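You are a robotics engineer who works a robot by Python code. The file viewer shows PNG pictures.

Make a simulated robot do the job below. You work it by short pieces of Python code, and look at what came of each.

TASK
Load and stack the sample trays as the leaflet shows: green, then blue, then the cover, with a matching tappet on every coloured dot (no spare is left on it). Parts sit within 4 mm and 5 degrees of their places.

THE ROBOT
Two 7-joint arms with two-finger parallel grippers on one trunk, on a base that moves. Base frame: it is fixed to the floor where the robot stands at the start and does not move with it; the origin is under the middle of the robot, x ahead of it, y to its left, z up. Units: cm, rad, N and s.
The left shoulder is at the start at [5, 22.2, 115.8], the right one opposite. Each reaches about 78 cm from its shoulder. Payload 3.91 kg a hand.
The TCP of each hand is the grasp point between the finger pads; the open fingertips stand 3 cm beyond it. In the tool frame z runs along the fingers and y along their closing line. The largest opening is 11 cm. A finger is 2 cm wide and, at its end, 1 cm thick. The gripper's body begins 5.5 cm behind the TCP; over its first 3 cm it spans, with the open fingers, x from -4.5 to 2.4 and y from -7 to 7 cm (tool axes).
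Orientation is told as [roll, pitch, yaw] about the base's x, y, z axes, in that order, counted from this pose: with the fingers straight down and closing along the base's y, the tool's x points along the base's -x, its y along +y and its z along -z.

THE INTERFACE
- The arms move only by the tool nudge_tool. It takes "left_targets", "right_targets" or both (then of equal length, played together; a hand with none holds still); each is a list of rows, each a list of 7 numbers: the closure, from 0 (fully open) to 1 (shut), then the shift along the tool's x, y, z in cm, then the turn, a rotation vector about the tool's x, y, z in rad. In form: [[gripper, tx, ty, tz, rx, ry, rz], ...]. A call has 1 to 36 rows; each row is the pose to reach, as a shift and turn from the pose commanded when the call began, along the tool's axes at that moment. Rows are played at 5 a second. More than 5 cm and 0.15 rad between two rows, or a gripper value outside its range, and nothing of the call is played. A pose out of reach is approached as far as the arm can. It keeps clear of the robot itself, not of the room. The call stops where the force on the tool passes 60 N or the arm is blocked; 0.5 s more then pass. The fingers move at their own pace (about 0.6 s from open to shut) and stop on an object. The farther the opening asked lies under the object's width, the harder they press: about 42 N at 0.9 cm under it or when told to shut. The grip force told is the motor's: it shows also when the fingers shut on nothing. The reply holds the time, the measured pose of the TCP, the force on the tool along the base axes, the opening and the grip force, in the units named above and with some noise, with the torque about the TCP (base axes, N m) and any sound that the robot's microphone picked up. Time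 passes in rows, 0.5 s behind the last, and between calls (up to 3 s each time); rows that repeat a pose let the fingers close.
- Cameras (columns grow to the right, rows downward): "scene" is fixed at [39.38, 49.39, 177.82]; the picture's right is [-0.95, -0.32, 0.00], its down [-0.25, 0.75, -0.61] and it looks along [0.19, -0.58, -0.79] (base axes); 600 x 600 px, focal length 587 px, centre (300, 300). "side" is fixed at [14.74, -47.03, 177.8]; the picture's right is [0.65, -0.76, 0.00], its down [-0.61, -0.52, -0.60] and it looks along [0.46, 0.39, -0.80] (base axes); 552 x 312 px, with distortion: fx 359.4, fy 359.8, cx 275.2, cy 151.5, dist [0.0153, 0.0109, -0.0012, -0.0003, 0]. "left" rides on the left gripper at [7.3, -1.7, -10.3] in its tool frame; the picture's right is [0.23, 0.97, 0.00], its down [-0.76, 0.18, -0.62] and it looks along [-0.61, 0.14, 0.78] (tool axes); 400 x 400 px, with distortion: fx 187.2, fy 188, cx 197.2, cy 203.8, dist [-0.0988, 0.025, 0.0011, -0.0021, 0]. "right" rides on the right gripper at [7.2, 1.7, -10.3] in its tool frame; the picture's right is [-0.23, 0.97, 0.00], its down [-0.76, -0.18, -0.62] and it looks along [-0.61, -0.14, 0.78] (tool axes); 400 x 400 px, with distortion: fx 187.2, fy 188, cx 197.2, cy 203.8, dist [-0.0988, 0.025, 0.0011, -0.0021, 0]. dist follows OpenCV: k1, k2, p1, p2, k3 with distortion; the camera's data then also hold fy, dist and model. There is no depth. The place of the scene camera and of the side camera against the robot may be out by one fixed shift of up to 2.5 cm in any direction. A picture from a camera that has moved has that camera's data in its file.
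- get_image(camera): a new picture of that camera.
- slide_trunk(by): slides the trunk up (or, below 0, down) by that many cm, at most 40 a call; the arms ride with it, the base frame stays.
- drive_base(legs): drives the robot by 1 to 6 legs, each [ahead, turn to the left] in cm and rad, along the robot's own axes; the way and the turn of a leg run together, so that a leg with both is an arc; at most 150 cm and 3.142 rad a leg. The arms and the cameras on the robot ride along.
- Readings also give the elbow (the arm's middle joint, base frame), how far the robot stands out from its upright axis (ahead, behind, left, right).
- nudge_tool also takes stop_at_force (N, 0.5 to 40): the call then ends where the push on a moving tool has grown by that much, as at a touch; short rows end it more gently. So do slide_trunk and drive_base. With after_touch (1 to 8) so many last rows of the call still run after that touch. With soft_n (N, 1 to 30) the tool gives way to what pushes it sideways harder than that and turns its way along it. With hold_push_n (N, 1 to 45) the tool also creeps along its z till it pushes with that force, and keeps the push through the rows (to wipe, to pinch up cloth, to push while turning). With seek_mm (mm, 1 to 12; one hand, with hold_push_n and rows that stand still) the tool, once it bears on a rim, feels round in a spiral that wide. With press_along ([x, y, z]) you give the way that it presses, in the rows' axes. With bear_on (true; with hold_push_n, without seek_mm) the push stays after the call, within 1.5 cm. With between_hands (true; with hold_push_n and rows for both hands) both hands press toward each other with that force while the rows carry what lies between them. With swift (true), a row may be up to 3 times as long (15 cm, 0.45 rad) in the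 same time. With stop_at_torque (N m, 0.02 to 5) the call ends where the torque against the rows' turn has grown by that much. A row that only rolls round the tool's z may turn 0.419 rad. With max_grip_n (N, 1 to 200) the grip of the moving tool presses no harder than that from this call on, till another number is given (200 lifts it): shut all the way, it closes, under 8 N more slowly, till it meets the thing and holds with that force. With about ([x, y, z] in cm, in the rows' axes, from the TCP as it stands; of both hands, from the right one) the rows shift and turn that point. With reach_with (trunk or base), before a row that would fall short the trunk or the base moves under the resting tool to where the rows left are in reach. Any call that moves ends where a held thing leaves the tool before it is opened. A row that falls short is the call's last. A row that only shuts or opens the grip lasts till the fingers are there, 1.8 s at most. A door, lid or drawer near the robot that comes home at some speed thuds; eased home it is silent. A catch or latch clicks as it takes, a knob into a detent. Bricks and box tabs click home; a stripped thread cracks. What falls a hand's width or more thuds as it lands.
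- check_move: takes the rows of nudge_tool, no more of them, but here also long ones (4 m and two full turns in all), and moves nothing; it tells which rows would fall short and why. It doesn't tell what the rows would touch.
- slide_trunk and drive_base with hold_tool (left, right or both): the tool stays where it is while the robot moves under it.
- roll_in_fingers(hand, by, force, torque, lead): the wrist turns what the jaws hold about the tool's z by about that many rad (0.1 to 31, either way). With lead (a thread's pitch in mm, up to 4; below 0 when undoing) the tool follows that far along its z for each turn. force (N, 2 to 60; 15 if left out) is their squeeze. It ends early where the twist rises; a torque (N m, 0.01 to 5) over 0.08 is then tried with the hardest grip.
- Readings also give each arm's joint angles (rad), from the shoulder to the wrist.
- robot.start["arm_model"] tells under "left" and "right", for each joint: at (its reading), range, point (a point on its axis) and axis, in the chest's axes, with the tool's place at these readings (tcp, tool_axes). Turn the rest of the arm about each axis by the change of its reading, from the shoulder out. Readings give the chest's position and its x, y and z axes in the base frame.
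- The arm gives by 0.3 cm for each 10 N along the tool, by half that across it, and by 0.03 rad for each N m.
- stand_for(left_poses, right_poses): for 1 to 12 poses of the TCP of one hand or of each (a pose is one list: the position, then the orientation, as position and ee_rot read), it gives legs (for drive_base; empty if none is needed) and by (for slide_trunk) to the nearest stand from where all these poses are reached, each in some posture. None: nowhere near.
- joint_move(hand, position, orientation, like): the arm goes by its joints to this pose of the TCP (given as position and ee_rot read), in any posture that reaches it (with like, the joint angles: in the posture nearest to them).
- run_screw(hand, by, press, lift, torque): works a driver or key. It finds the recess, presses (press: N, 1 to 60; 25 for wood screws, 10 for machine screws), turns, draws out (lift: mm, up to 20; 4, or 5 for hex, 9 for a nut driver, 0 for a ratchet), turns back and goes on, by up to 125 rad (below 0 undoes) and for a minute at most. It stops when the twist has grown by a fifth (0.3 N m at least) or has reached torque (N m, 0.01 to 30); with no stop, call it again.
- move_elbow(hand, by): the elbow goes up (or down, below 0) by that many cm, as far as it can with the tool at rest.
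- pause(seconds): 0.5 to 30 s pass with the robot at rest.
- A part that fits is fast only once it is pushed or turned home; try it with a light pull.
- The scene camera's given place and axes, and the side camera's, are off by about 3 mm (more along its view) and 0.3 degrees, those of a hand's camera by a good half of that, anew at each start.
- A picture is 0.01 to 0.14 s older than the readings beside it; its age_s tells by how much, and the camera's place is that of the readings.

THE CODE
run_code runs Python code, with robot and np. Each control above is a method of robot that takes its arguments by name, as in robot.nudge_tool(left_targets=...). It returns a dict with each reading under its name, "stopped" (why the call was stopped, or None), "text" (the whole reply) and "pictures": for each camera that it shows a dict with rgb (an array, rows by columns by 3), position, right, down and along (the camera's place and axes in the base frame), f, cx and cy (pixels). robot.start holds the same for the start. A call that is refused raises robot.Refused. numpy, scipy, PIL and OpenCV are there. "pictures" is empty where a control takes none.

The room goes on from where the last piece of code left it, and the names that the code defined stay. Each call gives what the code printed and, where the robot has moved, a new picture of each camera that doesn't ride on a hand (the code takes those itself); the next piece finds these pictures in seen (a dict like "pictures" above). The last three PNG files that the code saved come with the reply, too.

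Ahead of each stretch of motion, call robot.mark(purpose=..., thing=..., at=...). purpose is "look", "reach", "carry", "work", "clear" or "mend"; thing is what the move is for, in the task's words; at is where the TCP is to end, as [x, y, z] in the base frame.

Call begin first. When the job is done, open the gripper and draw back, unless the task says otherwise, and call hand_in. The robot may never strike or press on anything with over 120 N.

Request:
begin()

```text
The code runs in /workdir/runs/start0.
time: 0.0
left_position: [39.76, 6.37, 117.4]
left_ee_rot: [0.0, -0.001, 0.002]
left_force: [-0.3, -0.4, 0.4]
left_ft_torque: [-0.01, -0.01, -0.02]
left_opening: 11.01
left_finger_force: 0.0
left_joint angles: [2.018, 0.414, -1.457, 1.611, -1.136, 1.831, -1.861]
left_elbow: [30.42, 32.23, 128.04]
right_position: [33.04, -32.73, 122.38]
right_ee_rot: [0.0, -0.001, 0.0]
right_force: [1.0, -1.2, -0.2]
right_ft_torque: [-0.03, 0.01, -0.03]
right_opening: 11.02
right_finger_force: 0.1
right_joint angles: [-0.063, 2.218, 0.531, 1.806, -0.822, 1.77, -2.627]
right_elbow: [7.85, -45.02, 134.6]
trunk travel left (down, up): [-40.0, 8.2]
robot x, y, heading: [-0.12, 0.15, 0.001]
stands out: [44.4, 29.3, 38.5, 52.7]
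chest position: [-0.03, 0.07, 115.85]
chest axes: [[1.0, 0.0, 0.0], [0.0, 1.0, 0.0], [0.0, 0.0, 1.0]]
at 0 s; pictures: scene, side
```

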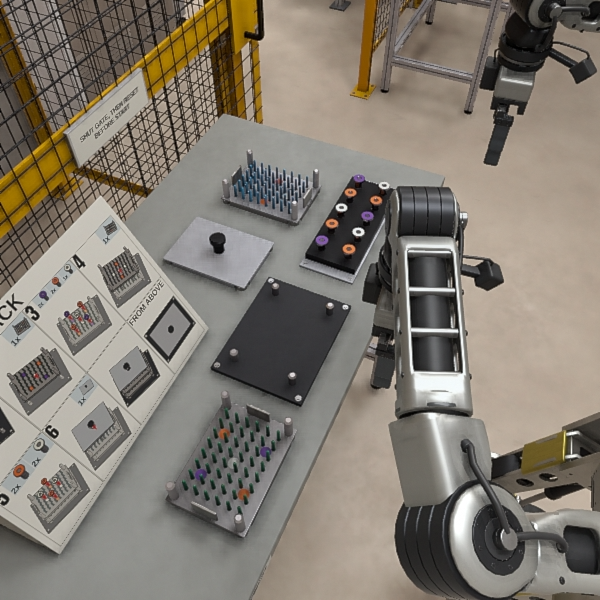

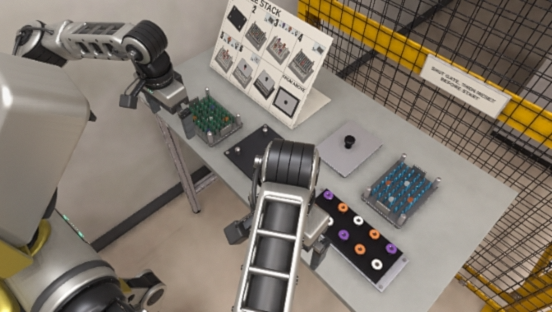

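```python
from PIL import Image
import cv2, json
print(robot.start.keys())
print(robot.start['arm_model'])
P={}
for c in ['scene','side','left','right']:
    r=robot.get_image(camera=c)
    P[c]=r['pictures'][c]
    print(c,{k:v for k,v in P[c].items() if k!='rgb'})
def save(img,name,crop=None,s=1):
    if isinstance(img,dict): img=img['rgb']
    if crop: img=img[crop[1]:crop[3],crop[0]:crop[2]]
    im=cv2.resize(np.ascontiguousarray(img),None,fx=s,fy=s,interpolation=cv2.INTER_CUBIC)
    Image.fromarray(im).save(name)
save(P['scene'],'a.png',(0,180,230,570),3.5)
save(P['left'],'l.png',None,2)
save(P['right'],'r.png',None,2)
```

```text
dict_keys(['stopped', 'text', 'time', 'left_position', 'left_ee_rot', 'left_force', 'left_ft_torque', 'left_opening', 'left_finger_force', 'left_joint angles', 'left_elbow', 'right_position', 'right_ee_rot', 'right_force', 'right_ft_torque', 'right_opening', 'right_finger_force', 'right_joint angles', 'right_elbow', 'trunk travel left (down, up)', 'robot x, y, heading', 'stands out', 'chest position', 'chest axes', 'pictures', 'arm_model'])
{'left': {'at': [2.0176, 0.41294, -1.45718, 1.61111, -1.13673, 1.83102, -1.86], 'range': [[-1.15192, 2.96706], [-0.40143, 2.56563], [-2.56563, 2.56563], [0.03491, 2.51327], [-2.86234, 2.86234], [-2.00713, 2.00713], [-3.00197, 3.00197]], 'point': [[5.0, 15.78, 0.0], [5.0, 22.22, 0.0], [12.37, 25.81, 3.53], [30.2, 32.35, 12.32], [34.43, 24.55, 15.52], [39.86, 6.42, 20.58], [39.87, 6.42, 15.08]], 'axis': [[0.0, -1.0, 0.0], [-0.432, 0.0, 0.9019], [-0.826, -0.4014, -0.3957], [0.4702, -0.1038, -0.8764], [-0.2772, 0.9254, -0.2583], [0.9579, 0.287, 0.0002], [-0.0005, 0.0009, 1.0]], 'slides': [False, False, False, False, False, False, False], 'tcp': [39.87, 6.41, 1.58], 'tool_axes': [[-1.0, -0.0018, -0.0005], [-0.0018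, 1.0, -0.0009], [0.0005, -0.0009, -1.0]]}, 'right': {'at': [-0.06266, 2.21849, 0.52971, 1.80642, -0.8224, 1.76959, -2.62724], 'range': [[-1.15192, 2.96706], [-0.40143, 2.56563], [-2.56563, 2.56563], [0.03491, 2.51327], [-2.86234, 2.86234], [-2.00713, 2.00713], [-3.00197, 3.00197]], 'point': [[5.0, -15.78, 0.0], [5.0, -22.22, 0.0], [5.34, -29.34, 5.38], [7.9, -45.35, 18.62], [16.25, -42.31, 21.77], [32.96, -32.86, 25.65], [32.96, -32.85, 20.15]], 'axis': [[0.0, -1.0, 0.0], [-0.998, 0.0, 0.0626], [0.0378, -0.7975, 0.6022], [-0.4612, 0.5207, 0.7185], [0.8532, 0.4826, 0.1979], [-0.4924, 0.8704, 0.0003], [0.0001, 0.0005, -1.0]], 'slides': [False, False, False, False, False, False, False], 'tcp': [32.96, -32.85, 6.65], 'tool_axes': [[-1.0, -0.0005, -0.0001], [-0.0005, 1.0, 0.0005], [0.0001, 0.0005, -1.0]]}}
scene {'position': array([ 39.38,  49.39, 177.82]), 'right': array([-0.949 , -0.3153,  0.    ]), 'down': array([-0.2496,  0.7511, -0.6112]), 'along': array([ 0.1927, -0.5801, -0.7914]), 'f': 586.7, 'cx': 300.0, 'cy': 300.0, 'age_s': 0.051}
side {'position': array([ 14.74, -47.03, 177.8 ]), 'right': array([ 0.6506, -0.7594,  0.    ]), 'down': array([-0.607 , -0.5201, -0.6008]), 'along': array([ 0.4563,  0.3909, -0.7994]), 'f': 359.4, 'cx': 275.2, 'cy': 151.5, 'fy': 359.8, 'dist': array([ 0.0153,  0.0109, -0.0012, -0.0003,  0.    ]), 'model': 'radial', 'age_s': 0.049}
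left {'position': array([ 32.54,   4.68, 127.68]), 'right': array([-2.300e-01,  9.732e-01, -6.000e-04]), 'down': array([0.7606, 0.1801, 0.6238]), 'along': array([ 0.6072,  0.143 , -0.7816]), 'f': 187.2, 'cx': 197.2, 'cy': 203.8, 'fy': 188.0, 'dist': array([-0.0988,  0.025 ,  0.0011, -0.0021,  0.    ]), 'model': 'radial', 'age_s': 0.041}
right {'position': array([ 25.76, -31.18, 132.73]), 'right': array([2.262e-01, 9.741e-01, 3.000e-04]), 'down': array([ 0.7611, -0.1769,  0.624 ]), 'along': array([ 0.6079, -0.1409, -0.7814]), 'f': 187.2, 'cx': 197.2, 'cy': 203.8, 'fy': 188.0, 'dist': array([-0.0988,  0.025 ,  0.0011, -0.0021,  0.    ]), 'model': 'radial', 'age_s': 0.049}
at 0 s; pictures: a.png, l.png, r.png
```

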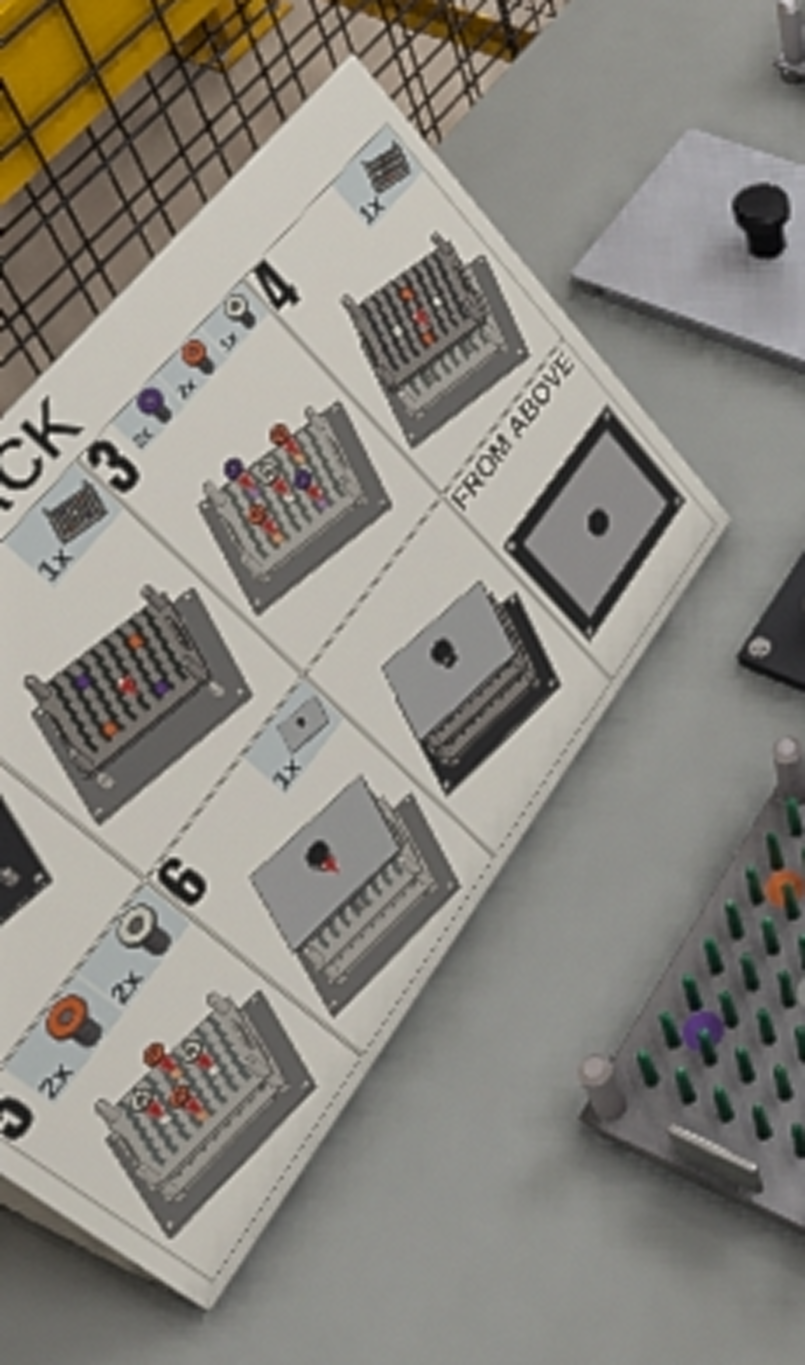

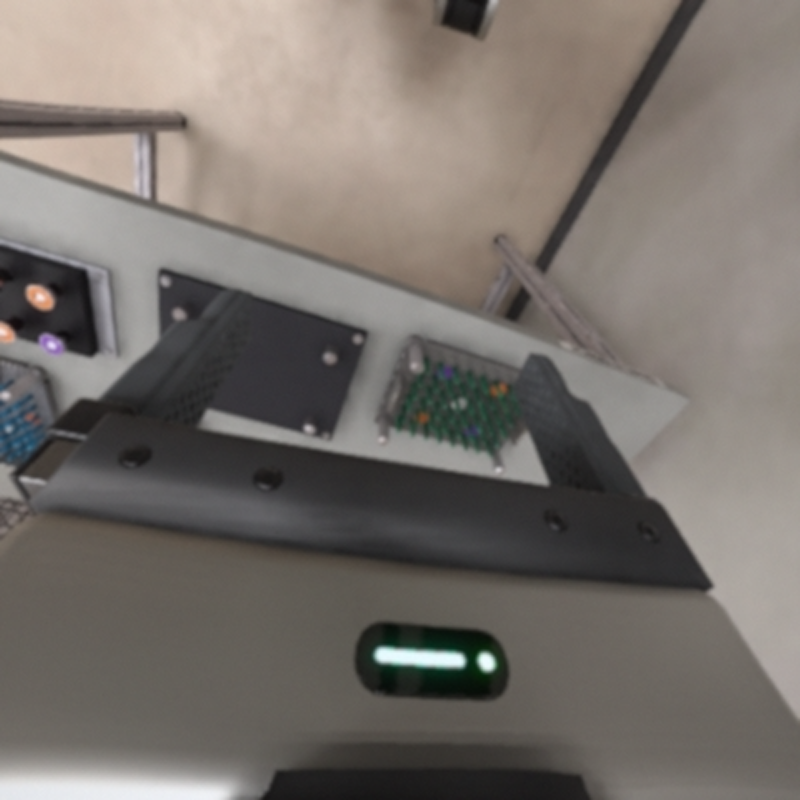

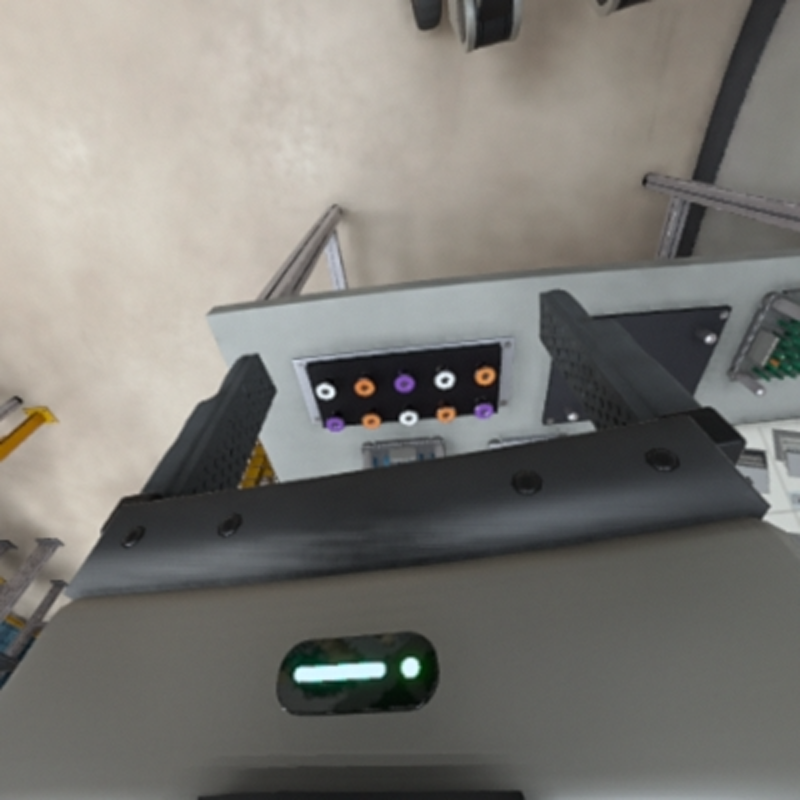

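```python
# average several frames for lower noise
def avg(c,n=6):
    ims=[robot.get_image(camera=c)['pictures'][c] for i in range(n)]
    p=dict(ims[-1]); p['rgb']=np.mean([q['rgb'].astype(float) for q in ims],0).round().astype(np.uint8)
    for k in ['position','right','down','along']: p[k]=np.mean([q[k] for q in ims],0)
    return p
for c in ['scene','side','left','right']: P[c]=avg(c)
P0=dict(P)
save(P['scene'],'a.png',(150,380,320,550),6)
save(P['scene'],'b.png',(200,135,410,295),5)
save(P['side'],'c.png',(170,0,450,300),4)
```

```text
at 0 s; pictures: a.png, b.png, c.png
```

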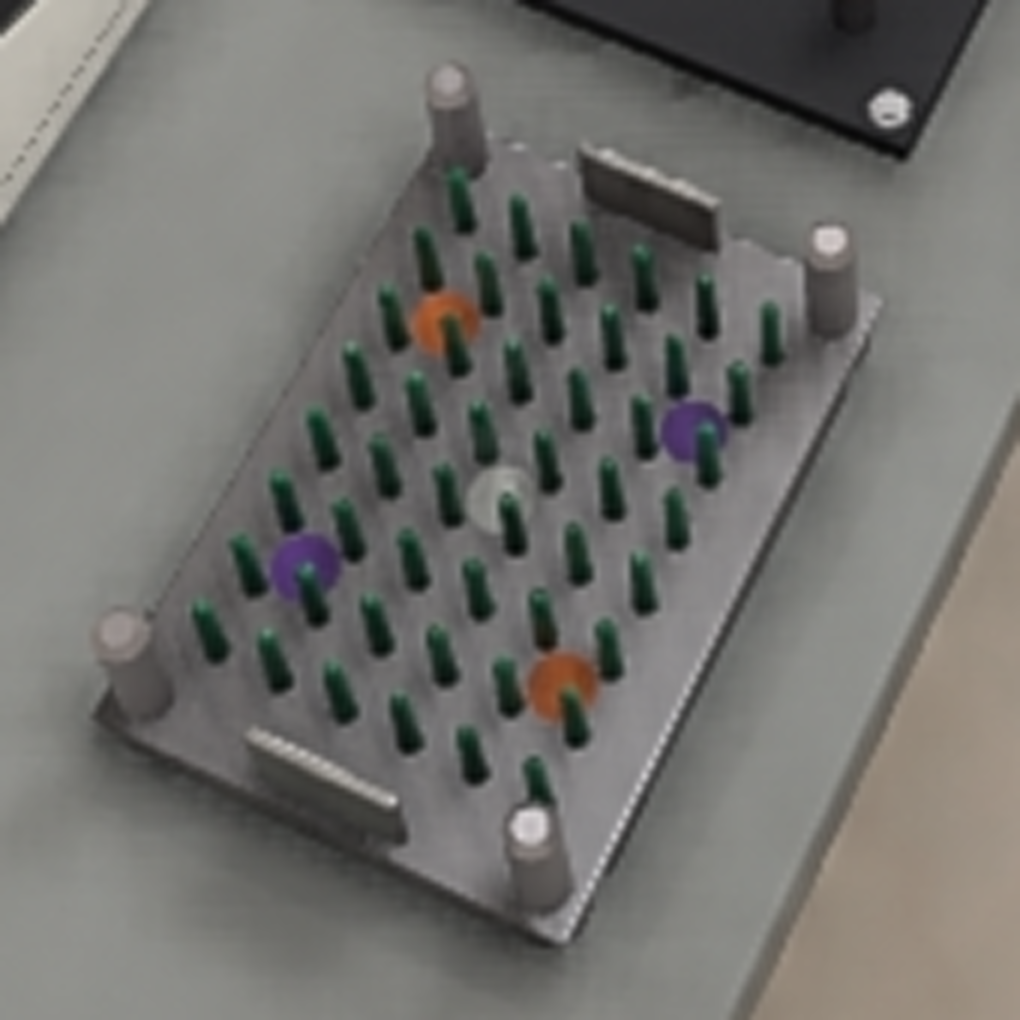

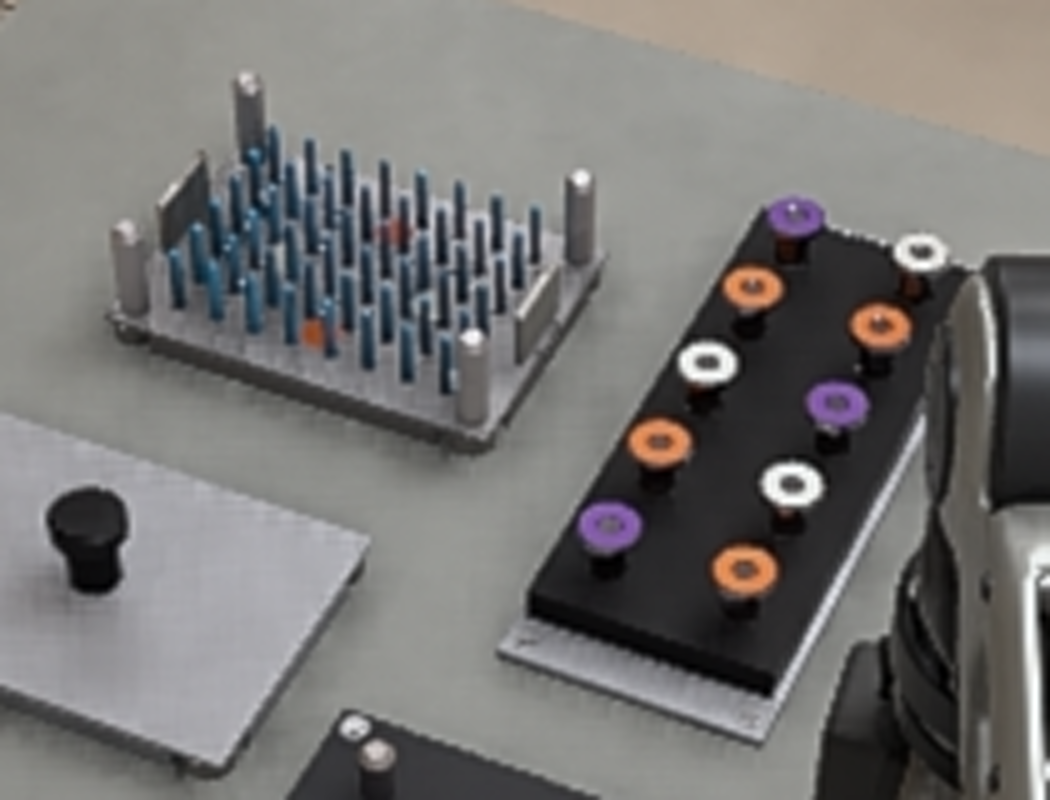

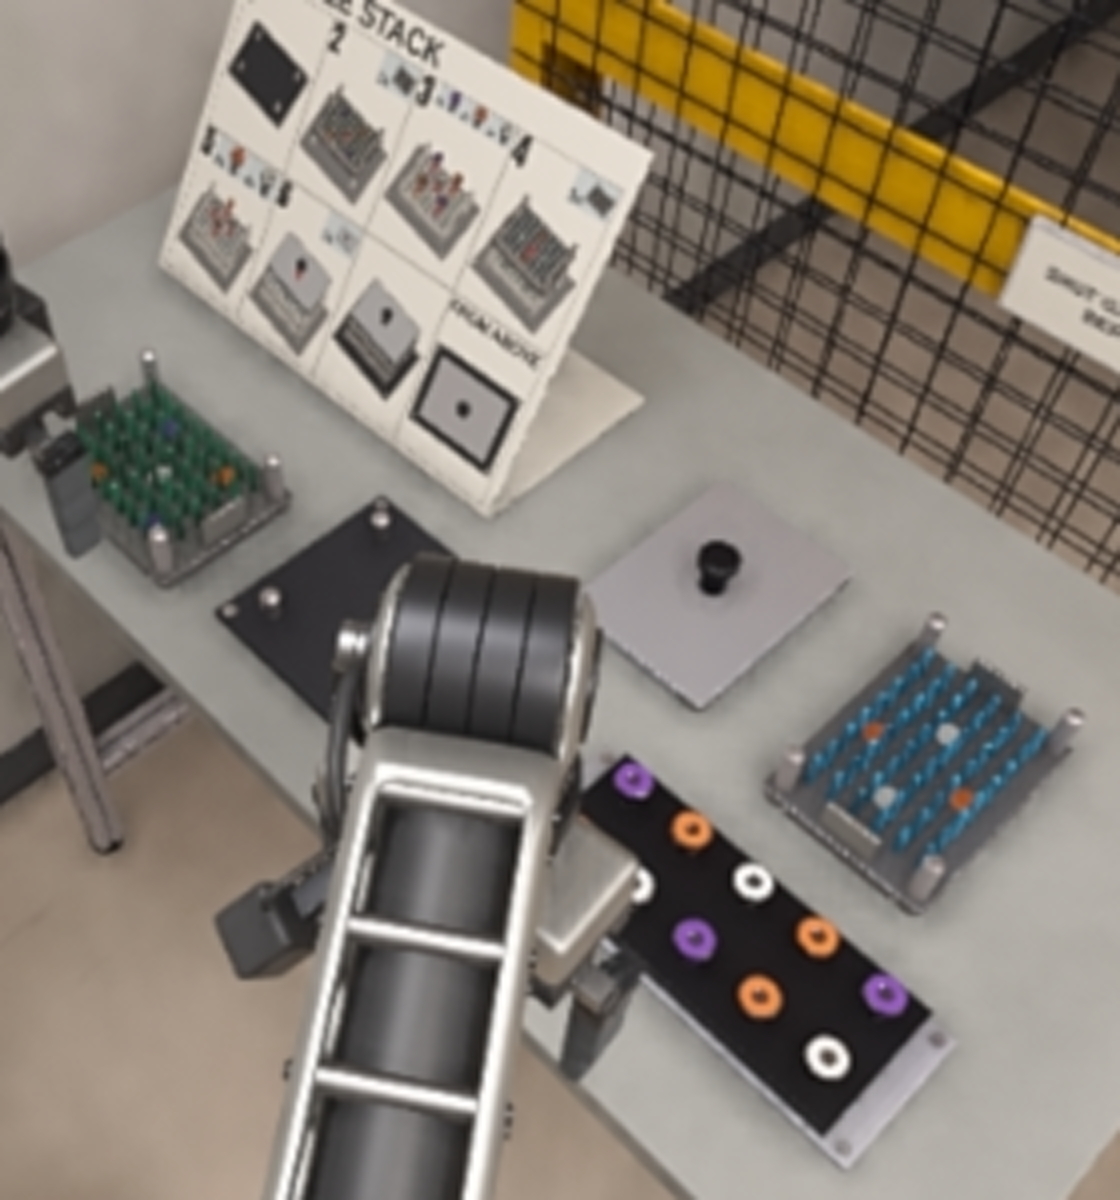

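```python
def K(p): return np.array([[p['f'],0,p['cx']],[0,p.get('fy',p['f']),p['cy']],[0,0,1.]])
def D(p): return np.array(p.get('dist',np.zeros(5)),float)
def Rc(p):
    M=np.array([p['right'],p['down'],p['along']],float); u,s,v=np.linalg.svd(M); return u@v
def ray(p,uv):
    q=cv2.undistortPointsIter(np.array(uv,float).reshape(-1,1,2),K(p),D(p),None,None,(3,100,1e-10)).reshape(-1,2)
    d=np.c_[q,np.ones(len(q))]@Rc(p)
    return d/np.linalg.norm(d,axis=1,keepdims=True)
def proj(p,X):
    X=np.array(X,float).reshape(-1,3); Xc=(X-p['position'])@Rc(p).T
    return cv2.projectPoints(Xc,np.zeros(3),np.zeros(3),K(p),D(p))[0].reshape(-1,2)
def onz(p,uv,z):
    d=ray(p,uv); t=(z-p['position'][2])/d[:,2]; return p['position']+d*t[:,None]
def tri(obs):
    A=np.zeros((3,3));b=np.zeros(3)
    for p,uv in obs:
        d=ray(p,uv)[0]; M=np.eye(3)-np.outer(d,d); A+=M; b+=M@p['position']
    X=np.linalg.solve(A,b)
    return X,[np.round(proj(p,X)[0]-uv,1) for p,uv in obs]
def unz(uv,crop,s): return (np.array(uv,float)+0.5)/s-0.5+np.array(crop[:2])
np.set_printoptions(precision=2,suppress=True,linewidth=160)
sc=P['scene'];sd=P['side']
cb=(200,135);cc=(170,0);ca=(150,380)
pairs={'pur1':((610,525),(633,778)),'or1':((659,443),(691,829)),'wh1':((707,363),(752,880)),'or2':((752,288),(818,936)),'pur2':((796,216),(885,994)),
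'wh3':((920,252),(827,1056)),'or3':((880,326),(760,996)),'pur3':((837,403),(694,938)),'knob':((88,515),(718,556)),
'bp1':((124,230),(937,622)),'bp2':((247,80),(1074,717)),'bp3':((580,178),(933,866)),'bp4':((471,338),(793,755))}
for k,(a,b) in pairs.items():
    print(k,*tri([(sc,unz(a,cb,5)),(sd,unz(b,cc,4))]))
for k,(a,b) in {'g1':((450,80),(272,463)),'g2':((829,240),(160,534)),'g4':((119,630),(148,356))}.items():
    print(k,*tri([(sc,unz(a,ca,6)),(sd,unz(b,cc,4))]))
# leaflet
pts={'br':((729/3.5,180+520/3.5),(170+490/4,515/4)),'bl':((208/3.5,180+1308/3.5),(170+160/4,267/4)),'tr':((352/3.5,180+57/3.5),(170+654/4,155/4))}
L={k:tri([(sc,np.array(a)-.4),(sd,np.array(b)-.4)])[0] for k,(a,b) in pts.items()};print(L)
def rect(p,o,ex,ey,w,h):
    u,v=np.meshgrid(np.linspace(0,1,w),np.linspace(0,1,h))
    X=o+u[...,None]*ex+v[...,None]*ey
    q=proj(p,X.reshape(-1,3)).reshape(h,w,2).astype(np.float32)
    return cv2.remap(p['rgb'],q[...,0],q[...,1],cv2.INTER_CUBIC)
ex=L['br']-L['bl'];ey=L['br']-L['tr']
save(rect(sc,L['bl']-ey,ex,ey,1400,1000),'a.png')
save(rect(sd,L['bl']-ey,ex,ey,1400,1000),'b.png')
```

```text
pur1 [ 60.17 -26.38  95.32] [array([-0.1, -0.1]), array([-0.,  0.])]
or1 [ 59.65 -31.38  95.16] [array([0.1, 0.1]), array([ 0.1, -0. ])]
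wh1 [ 59.1  -36.32  95.22] [array([-0., -0.]), array([-0.,  0.])]
or2 [ 58.61 -41.41  95.05] [array([-0.1, -0.1]), array([-0.1,  0. ])]
pur2 [ 58.04 -46.38  95.02] [array([-0., -0.]), array([-0.,  0.])]
wh3 [ 52.48 -45.72  95.1 ] [array([-0., -0.]), array([-0.,  0.])]
or3 [ 53.01 -40.8   95.1 ] [array([-0.1, -0.1]), array([-0.1,  0.1])]
pur3 [ 53.51 -35.75  95.2 ] [array([0.1, 0. ]), array([ 0., -0.])]
knob [ 79.36 -20.26  95.61] [array([-0., -0.]), array([-0.,  0.])]
bp1 [ 84.15 -35.44  96.01] [array([0.3, 0.3]), array([ 0.2, -0.2])]
bp2 [ 82.91 -46.25  96.05] [array([0.1, 0.1]), array([ 0.1, -0.1])]
bp3 [ 66.98 -44.51  96.07] [array([0.5, 0.5]), array([ 0.4, -0.4])]
bp4 [ 68.15 -33.6   96.19] [array([0.5, 0.5]), array([ 0.4, -0.4])]
g1 [64.56 10.74 96.08] [array([0.7, 0.6]), array([ 0.3, -0.3])]
g2 [53.81 11.94 96.25] [array([-0.2, -0.1]), array([-0.1,  0.1])]
g4 [66.37 26.67 96.06] [array([0.3, 0.2]), array([ 0.1, -0.1])]
{'br': array([74.33, -2.84, 91.29]), 'bl': array([78.33, 39.03, 91.02]), 'tr': array([ 89.03,  -4.3 , 117.33])}
at 0 s; pictures: a.png, b.png
```

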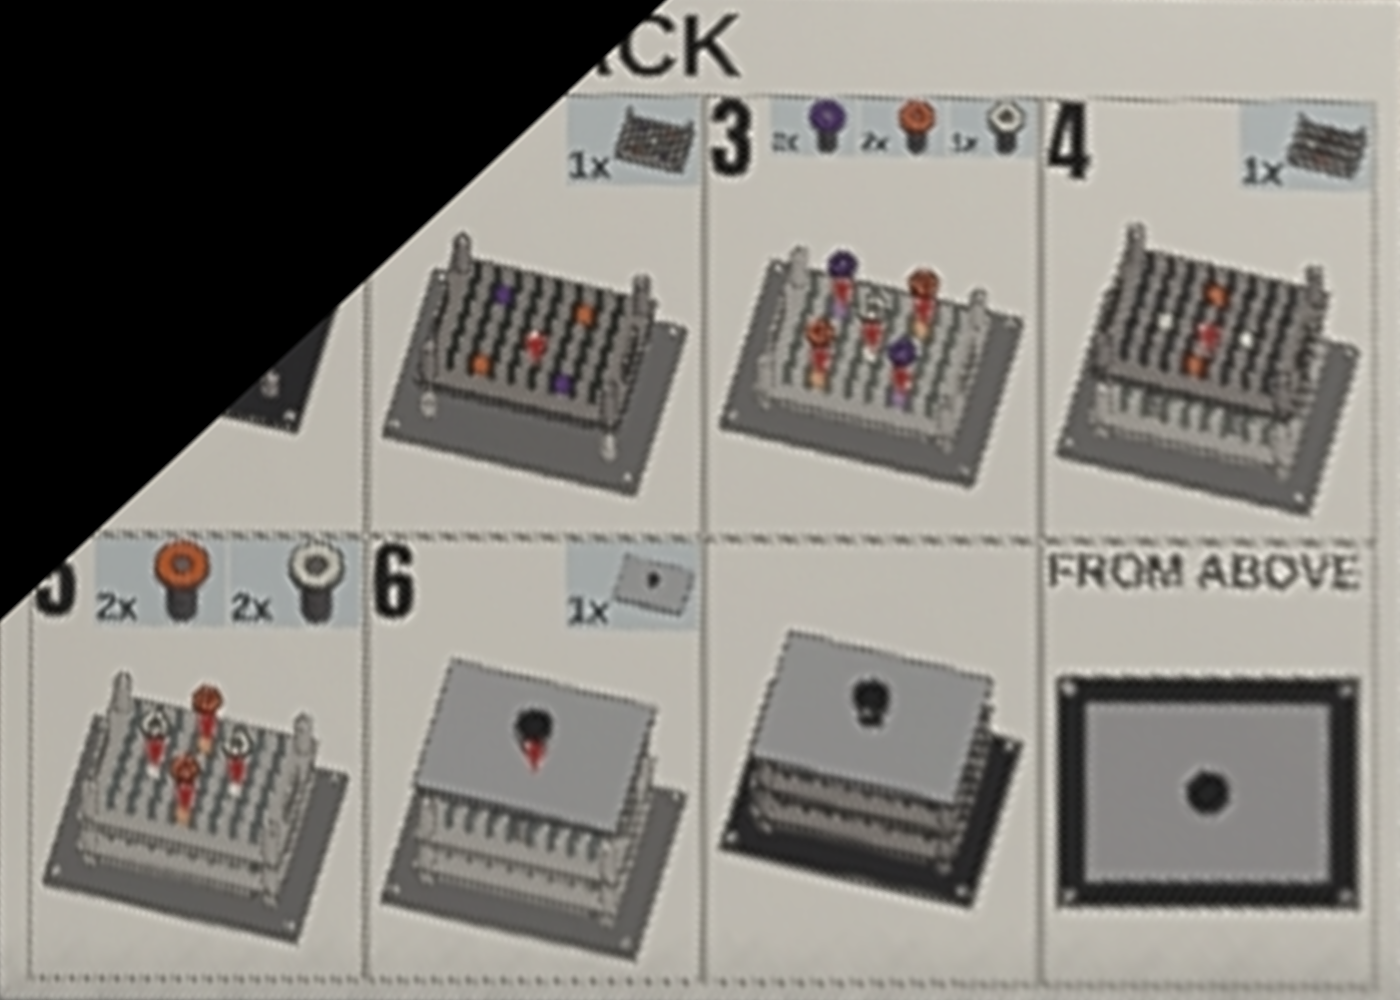

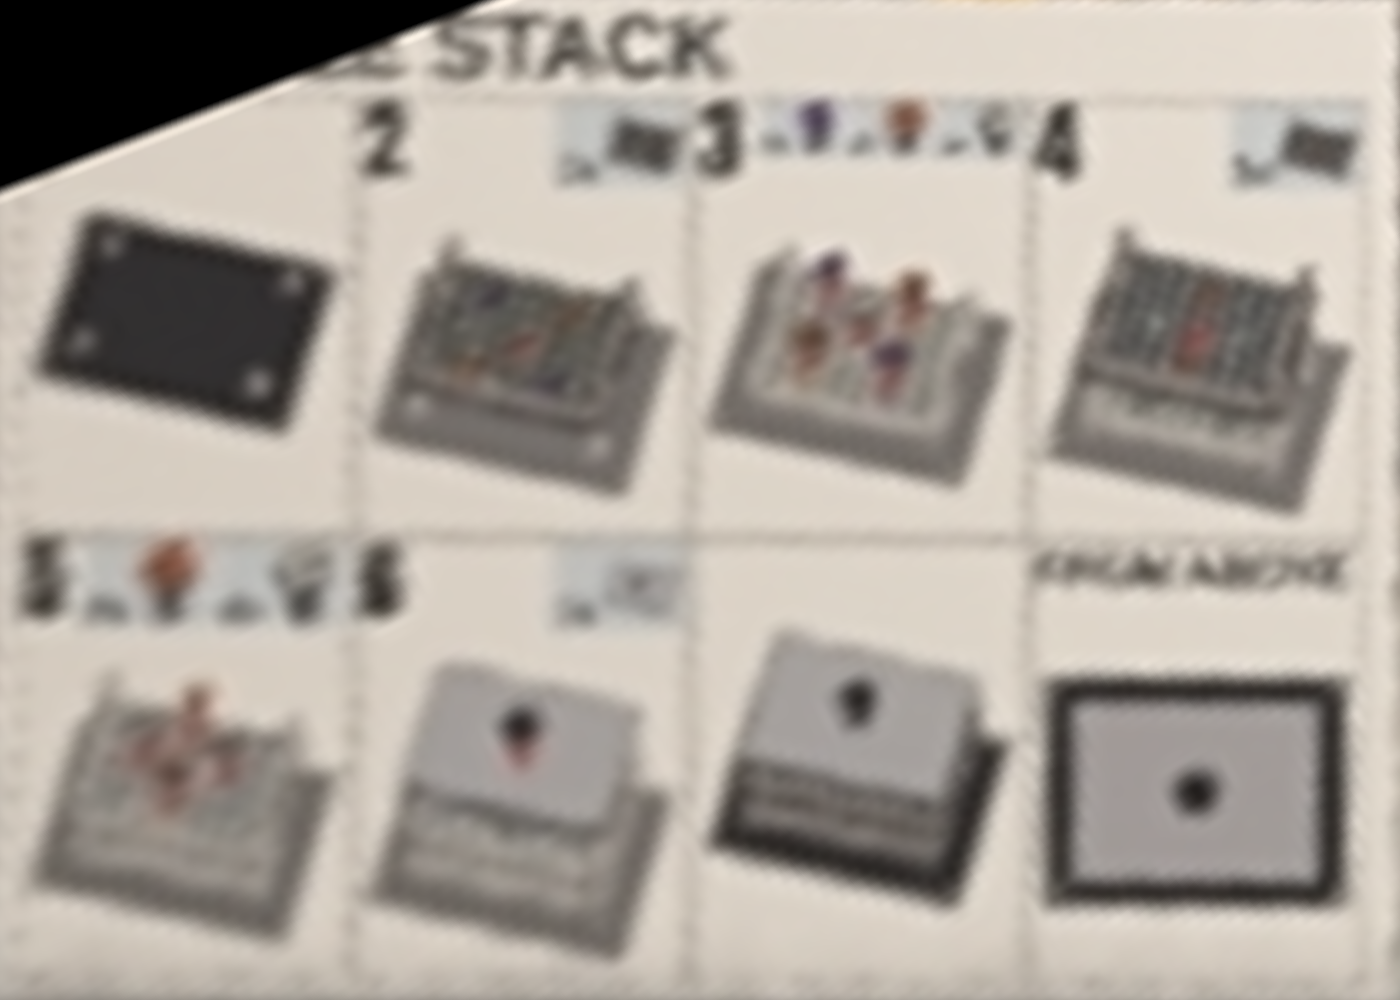

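```python
save(P['left'],'a.png',(0,110,280,250),5)
save(P['right'],'b.png',(135,140,400,240),5)
save(P['scene'],'c.png',(155,205,365,415),5)
```

```text
at 0 s; pictures: a.png, b.png, c.png
```

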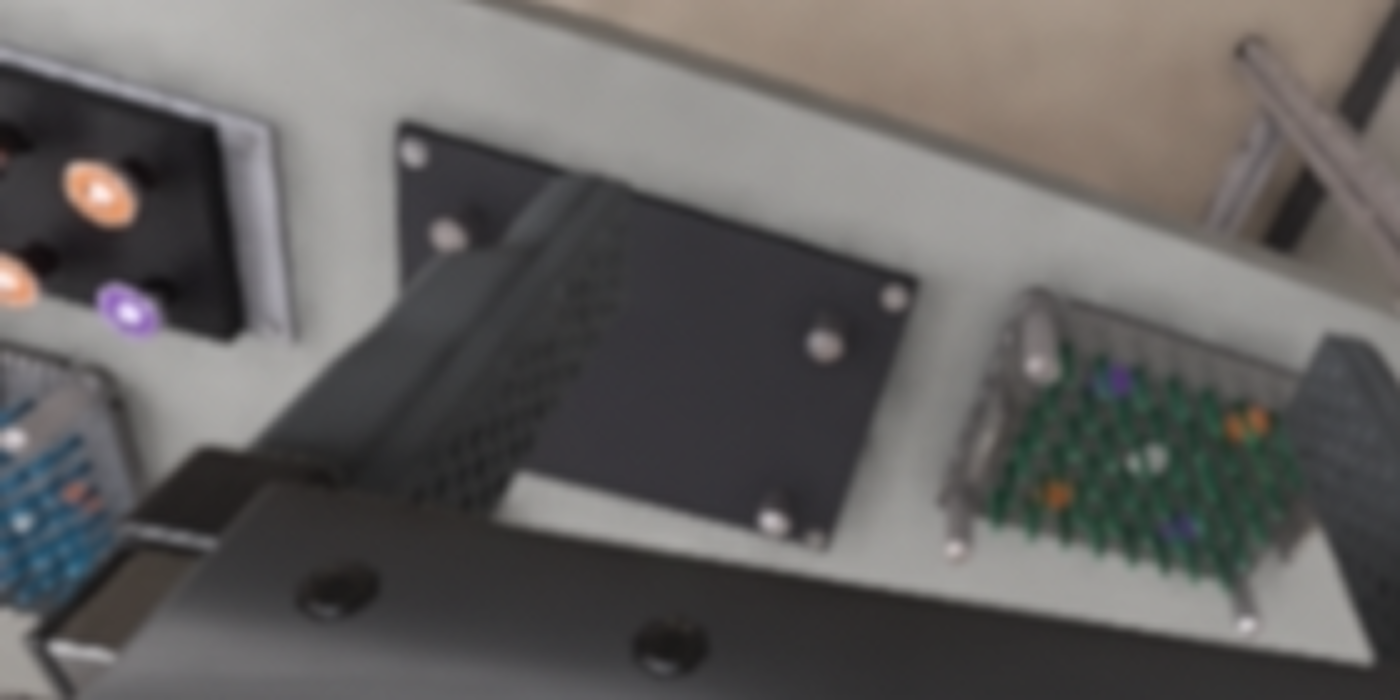

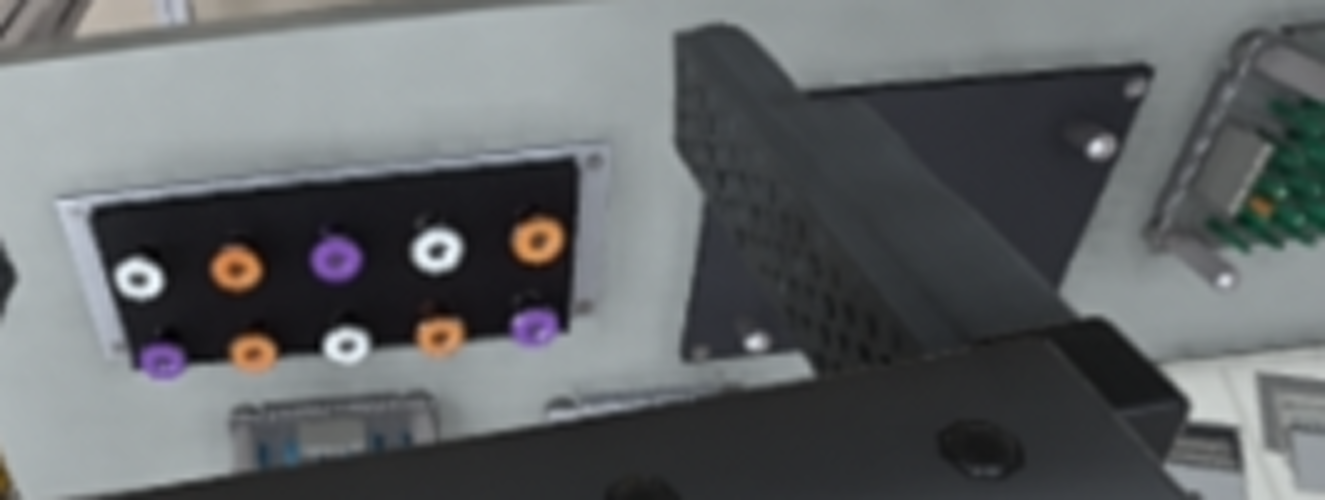

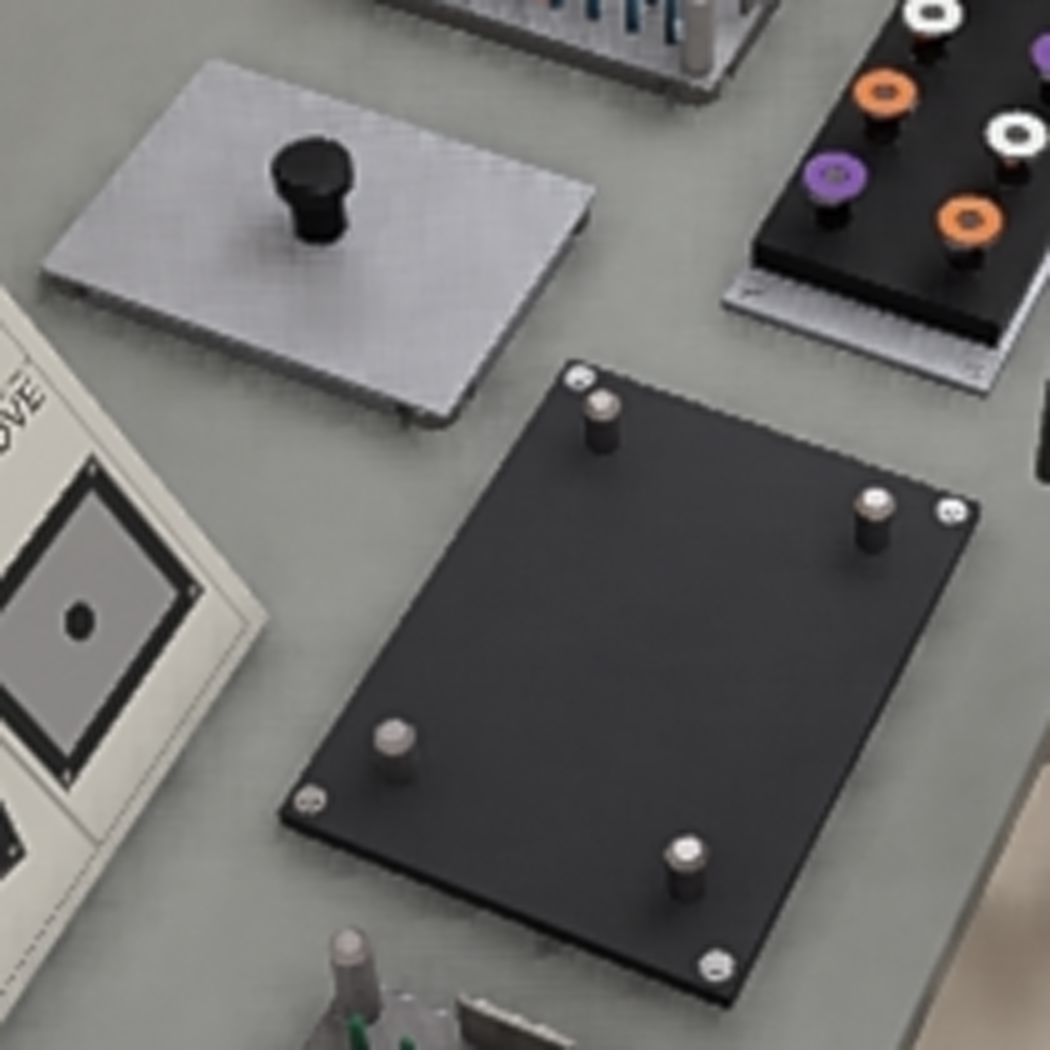

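```python
from scipy.optimize import least_squares
from scipy.spatial.transform import Rotation as Rot
PICS={'sc0':('scene',P0['scene']),'sd0':('side',P0['side']),'l0':('left',P0['left']),'r0':('right',P0['right'])}
OBS=[]
def add(pid,crop,s,d,sig=0.35):
    for k,uv in d.items(): OBS.append((pid,k,unz(uv,crop,s),sig))
add('sc0',cb,5,{'F0':(610,525),'F1':(659,443),'F2':(707,363),'F3':(752,288),'F4':(796,216),'N0':(744,570),'N1':(792,485),'N2':(837,403),'N3':(880,326),'N4':(920,252),'knob':(88,513),
 'b1':(124,228),'b2':(247,78),'b3':(580,176),'b4':(471,336)})
add('sd0',cc,4,{'F0':(633,778),'F1':(691,829),'F2':(752,880),'F3':(818,936),'F4':(885,994),'N2':(694,938),'N3':(760,996),'N4':(827,1056),'knob':(718,556),
 'b1':(937,622),'b2':(1074,717),'b3':(933,866),'b4':(793,755),'g1':(272,463),'g2':(160,534),'g4':(148,356),'pFL':(380,519),'pNL':(269,598),'sNL':(229,610)},0.45)
add('sc0',ca,6,{'g1':(450,80),'g2':(829,240),'g3':(530,826),'g4':(119,630)})
add('sc0',(155,205),5,{'pFR':(602,402),'pNR':(875,498),'pFL':(394,733),'pNL':(687,849),'sFR':(579,377),'sNR':(951,511),'sFL':(309,799),'sNL':(716,966)})
add('l0',(0,110),5,{'N0':(100,193),'F0':(129,312),'pNR':(447,236),'pNL':(824,346),'pFL':(772,521),'sNR':(412,153),'sNL':(894,297),'g2':(1038,364),'g1':(955,548),'g4':(1246,624)},0.45)
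add('r0',(135,140),5,{'N4':(140,278),'N3':(237,269),'N2':(336,259),'N1':(437,250),'N0':(538,240),'F4':(163,360),'F3':(253,353),'F2':(346,345),'F1':(440,336),'F0':(534,327),'pNL':(1099,146),'pFR':(756,341),'sNL':(1135,88),'g1':(1225,279)},0.4)
CAL={c:np.zeros(6) for c in ['scene','side','left','right']}; SH=np.zeros(3)
def corr(p,cam,cal=None,sh=None,ex=None):
    cal=CAL if cal is None else cal; sh=SH if sh is None else sh
    v=cal[cam]+(0 if ex is None else ex); R=Rc(p); q=dict(p)
    q['position']=p['position']+v[:3]@R+(sh if cam in('scene','side') else 0)
    R2=Rot.from_rotvec(v[3:]).as_matrix()@R
    q['right'],q['down'],q['along']=R2
    return q
EXTRA=[]  # extra residual functions of point dict
def BA(verbose=True):
    global CAL,SH,PT,EXP
    names=sorted({o[1] for o in OBS}); hp=[k for k,v in PICS.items() if v[0] in('left','right')]
    X0=[]
    for n in names:
        ob=[(corr(PICS[o[0]][1],PICS[o[0]][0]),o[2]) for o in OBS if o[1]==n]
        X0.append(tri(ob)[0] if len(ob)>1 else onz(ob[0][0],ob[0][1],93)[0])
    cams=['scene','side','left','right']
    by={k:[o for o in OBS if o[0]==k] for k in PICS}
    def un(x):
        cal={c:x[6*i:6*i+6] for i,c in enumerate(cams)}; sh=x[24:27]
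        ex={k:x[27+6*i:33+6*i] for i,k in enumerate(hp)}
        pt=dict(zip(names,x[27+6*len(hp):].reshape(-1,3))); return cal,sh,ex,pt
    def res(x,pr=False):
        cal,sh,ex,pt=un(x); r=[]
        for k,ob in by.items():
            if not ob: continue
            q=corr(PICS[k][1],PICS[k][0],cal,sh,ex.get(k))
            e=proj(q,[pt[o[1]] for o in ob])-np.array([o[2] for o in ob])
            if pr: print(k,'rms %.2f'%np.sqrt((e**2).mean()),[(o[1],ee.round(1)) for o,ee in zip(ob,e) if np.abs(ee).max()>2*o[3]])
            r.append((e/np.array([o[3] for o in ob])[:,None]).ravel())
        for c in cams:
            s=1 if c in('scene','side') else .55
            r.append(cal[c]/(s*np.array([.25,.25,.4,.004,.004,.004])))
        r.append(sh/1.5)
        for k in hp: r.append(ex[k]/np.array([.04,.04,.04,.0015,.0015,.0015]))
        for f in EXTRA: r.append(np.ravel(f(pt)))
        r.append((np.array([pt[n] for n in names])-np.array(X0)).ravel()/30)
        return np.concatenate(r)
    x0=np.r_[np.concatenate([CAL[c] for c in cams]),SH,np.zeros(6*len(hp)),np.ravel(X0)]
    s=least_squares(res,x0,x_scale='jac',loss='soft_l1',f_scale=2)
    CAL,SH,EXP,PT=un(s.x)
    if verbose:
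        res(s.x,True); print('shift',SH); 
        for c in cams: print(c,CAL[c][:3],np.degrees(CAL[c][3:]))
    return PT
def level(ns,s=0.03): return lambda pt:(np.array([pt[n][2] for n in ns])-np.mean([pt[n][2] for n in ns]))/s
def rectc(ns,s=0.03):
    def f(pt):
        a,b,c,d=[pt[n] for n in ns]
        return np.r_[(a+c-b-d)/s,(np.linalg.norm(a-c)-np.linalg.norm(b-d))/s]
    return f
EXTRA+= [level(['F%d'%i for i in range(5)]+['N%d'%i for i in range(5)]),level(['g1','g2','g3','g4','b1','b2','b3','b4']),level(['pFL','pFR','pNL','pNR']),level(['sFL','sFR','sNL','sNR']),
 rectc(['g1','g2','g3','g4']),rectc(['b1','b2','b3','b4']),rectc(['pFL','pFR','pNR','pNL']),rectc(['sFL','sFR','sNR','sNL'])]
BA()
for k,v in PT.items(): print(k,v)
def rinfo(ns):
    a,b,c,d=[PT[n] for n in ns]; e1=(b-a+c-d)/2; e2=(d-a+c-b)/2
    print(ns,'c',(a+b+c+d)/4,'sides %.2f %.2f'%(np.linalg.norm(e1),np.linalg.norm(e2)),'ang %.2f %.2f'%(np.degrees(np.arctan2(e1[1],e1[0])),np.degrees(np.arctan2(e2[1],e2[0]))))
for ns in (['g1','g2','g3','g4'],['b1','b2','b3','b4'],['pFL','pFR','pNR','pNL']): rinfo(ns)
```

```text
sc0 rms 0.14 []
sd0 rms 0.26 []
l0 rms 0.25 []
r0 rms 0.15 []
shift [-1.55 -0.31 -1.37]
scene [-0.    0.06  0.3 ] [-0.24 -0.12  0.1 ]
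side [-0.04 -0.03 -0.24] [-0.1  -0.04  0.08]
left [ 0.01  0.08 -0.05] [ 0.07 -0.05 -0.03]
right [-0.02 -0.06  0.06] [-0.03  0.02  0.03]
F0 [ 58.49 -26.83  94.38]
F1 [ 57.96 -31.76  94.38]
F2 [ 57.42 -36.72  94.38]
F3 [ 56.89 -41.72  94.37]
F4 [ 56.31 -46.65  94.37]
N0 [ 52.95 -26.22  94.38]
N1 [ 52.41 -31.15  94.38]
N2 [ 51.87 -36.13  94.38]
N3 [ 51.34 -41.1   94.37]
N4 [ 50.81 -46.03  94.37]
b1 [ 82.3  -35.77  95.39]
b2 [ 81.11 -46.58  95.38]
b3 [ 65.31 -44.85  95.39]
b4 [ 66.5  -34.04  95.39]
g1 [62.83 10.26 95.39]
g2 [52.04 11.41 95.39]
g3 [53.74 27.22 95.39]
g4 [64.52 26.06 95.38]
knob [ 77.51 -20.67  94.88]
pFL [65.19  1.42 93.17]
pFR [ 63.49 -14.34  93.17]
pNL [54.43  2.58 93.17]
pNR [ 52.73 -13.17  93.17]
sFL [67.6   3.61 91.14]
sFR [ 65.36 -16.76  91.14]
sNL [52.56  5.25 91.14]
sNR [ 50.33 -15.12  91.14]
['g1', 'g2', 'g3', 'g4'] c [58.28 18.74 95.39] sides 10.85 15.90 ang 173.88 83.88
['b1', 'b2', 'b3', 'b4'] c [ 73.8  -40.31  95.39] sides 10.88 15.89 ang -96.27 173.74
['pFL', 'pFR', 'pNR', 'pNL'] c [58.96 -5.88 93.17] sides 15.85 10.83 ang -96.17 173.82
at 0 s; pictures: none, as the robot has not moved
```

```python
def C(pid): return corr(PICS[pid][1],PICS[pid][0],ex=EXP.get(pid))
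sc=C('sc0');sd=C('sd0')
th=np.radians(-6.15); V=np.array([np.cos(th),np.sin(th),0]); U=np.array([-np.sin(th),np.cos(th),0]); Z=np.array([0,0,1.])
G=np.mean([PT['g%d'%i] for i in (1,2,3,4)],0); B=np.mean([PT['b%d'%i] for i in (1,2,3,4)],0); S=np.mean([PT[k] for k in('pFL','pFR','pNL','pNR')],0)
def loc(X,c): X=np.atleast_2d(X); return np.c_[(X-c)@V,(X-c)@U,X[:,2]]
# symmetric-pair height solve on the green tray
def sym(a,b):
    best=None
    for z in np.arange(89,96,0.02):
        X=loc(onz(sc,[unz(a,ca,6),unz(b,ca,6)],z),G); e=np.linalg.norm(X.mean(0)[:2])
        if best is None or e<best[0]: best=(e,X)
    return best
print('plate corners',sym((94,712),(881,303)))
print('peg tops',sym((459,172),(535,760)),sym((770,306),(204,604)))
print('peg bases',sym((772,358),(217,652)))
print('tab top',sym((582,149),(398,799)),sym((719,205),(250,735)))
print('dots',sym((446,322),(563,686)),sym((694,431),(305,565)))
print('tab base',loc(onz(sc,[unz((405,845),ca,6),unz((718,250),ca,6)],91.5),G))
print('table edge',onz(sc,[(250,600),(320,447),(360,360),(446,174),(224,114)],90.0))
print('table edge side',onz(sd,[(345,300),(514,190),(175,131)],90.0))
print('cover',onz(sc,[unz(p,(155,205),5) for p in[(216,58),(597,189),(447,415),(41,268)]],91.4))
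print('rack',onz(sc,[unz(p,(155,205),5) for p in[(754,241),(997,322),(722,300),(986,388)]],92))
print('base',onz(sc,[unz(p,(155,205),5) for p in[(568,358),(981,504),(730,998),(279,812)]],91))
save(rect(sc,G*[1,1,0]+Z*91.5+V*9+U*12,-U*24,-V*18,1200,900),'a.png')
save(rect(sd,B*[1,1,0]+Z*91.5+V*12+U*9,-U*18,-V*24,750,1000),'b.png')
save(P0['scene'],'c.png',(215,140,330,230),10)
```

```text
plate corners (np.float64(0.022045950698113475), array([[ 6.46,  8.86, 90.98],
       [-6.42, -8.84, 90.98]]))
peg tops (np.float64(0.06422600745769712), array([[ 4.43, -6.31, 94.02],
       [-4.53,  6.23, 94.02]])) (np.float64(0.05680180279226284), array([[-4.51, -6.31, 93.98],
       [ 4.42,  6.24, 93.98]]))
peg bases (np.float64(0.03457973218704126), array([[-4.48, -6.29, 90.92],
       [ 4.54,  6.33, 90.92]]))
tab top (np.float64(0.05335383099386777), array([[ 1.93, -8.34, 93.74],
       [-2.01,  8.27, 93.74]])) (np.float64(0.051002349337818324), array([[-1.99, -8.45, 93.6 ],
       [ 1.92,  8.38, 93.6 ]]))
dots (np.float64(0.004398265514818107), array([[ 3.63, -3.59, 91.1 ],
       [-3.62,  3.6 , 91.1 ]])) (np.float64(0.01585818945654336), array([[-3.6 , -3.57, 91.16],
       [ 3.62,  3.6 , 91.16]]))
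tab base [[-2.1  8.6 91.5]
 [-2.  -8.2 91.5]]
table edge [[ 49.17  35.33  90.  ]
 [ 46.71  11.73  90.  ]
 [ 44.87  -5.66  90.  ]
 [ 39.11 -59.12  90.  ]
 [ 95.01 -64.15  90.  ]]
table edge side [[ 40.78 -44.92  90.  ]
 [ 95.76 -63.93  90.  ]
 [ 48.31  24.24  90.  ]]
cover [[ 85.35 -27.87  91.4 ]
 [ 67.94 -25.89  91.4 ]
 [ 69.29 -13.26  91.4 ]
 [ 86.93 -15.09  91.4 ]]
rack [[ 61.01 -24.69  92.  ]
 [ 50.97 -23.67  92.  ]
 [ 61.22 -21.41  92.  ]
 [ 50.51 -20.4   92.  ]]
base [[ 66.12 -17.61  91.  ]
 [ 49.38 -15.85  91.  ]
 [ 51.75   6.15  91.  ]
 [ 68.41   4.33  91.  ]]
at 0 s; pictures: a.png, b.png, c.png
```

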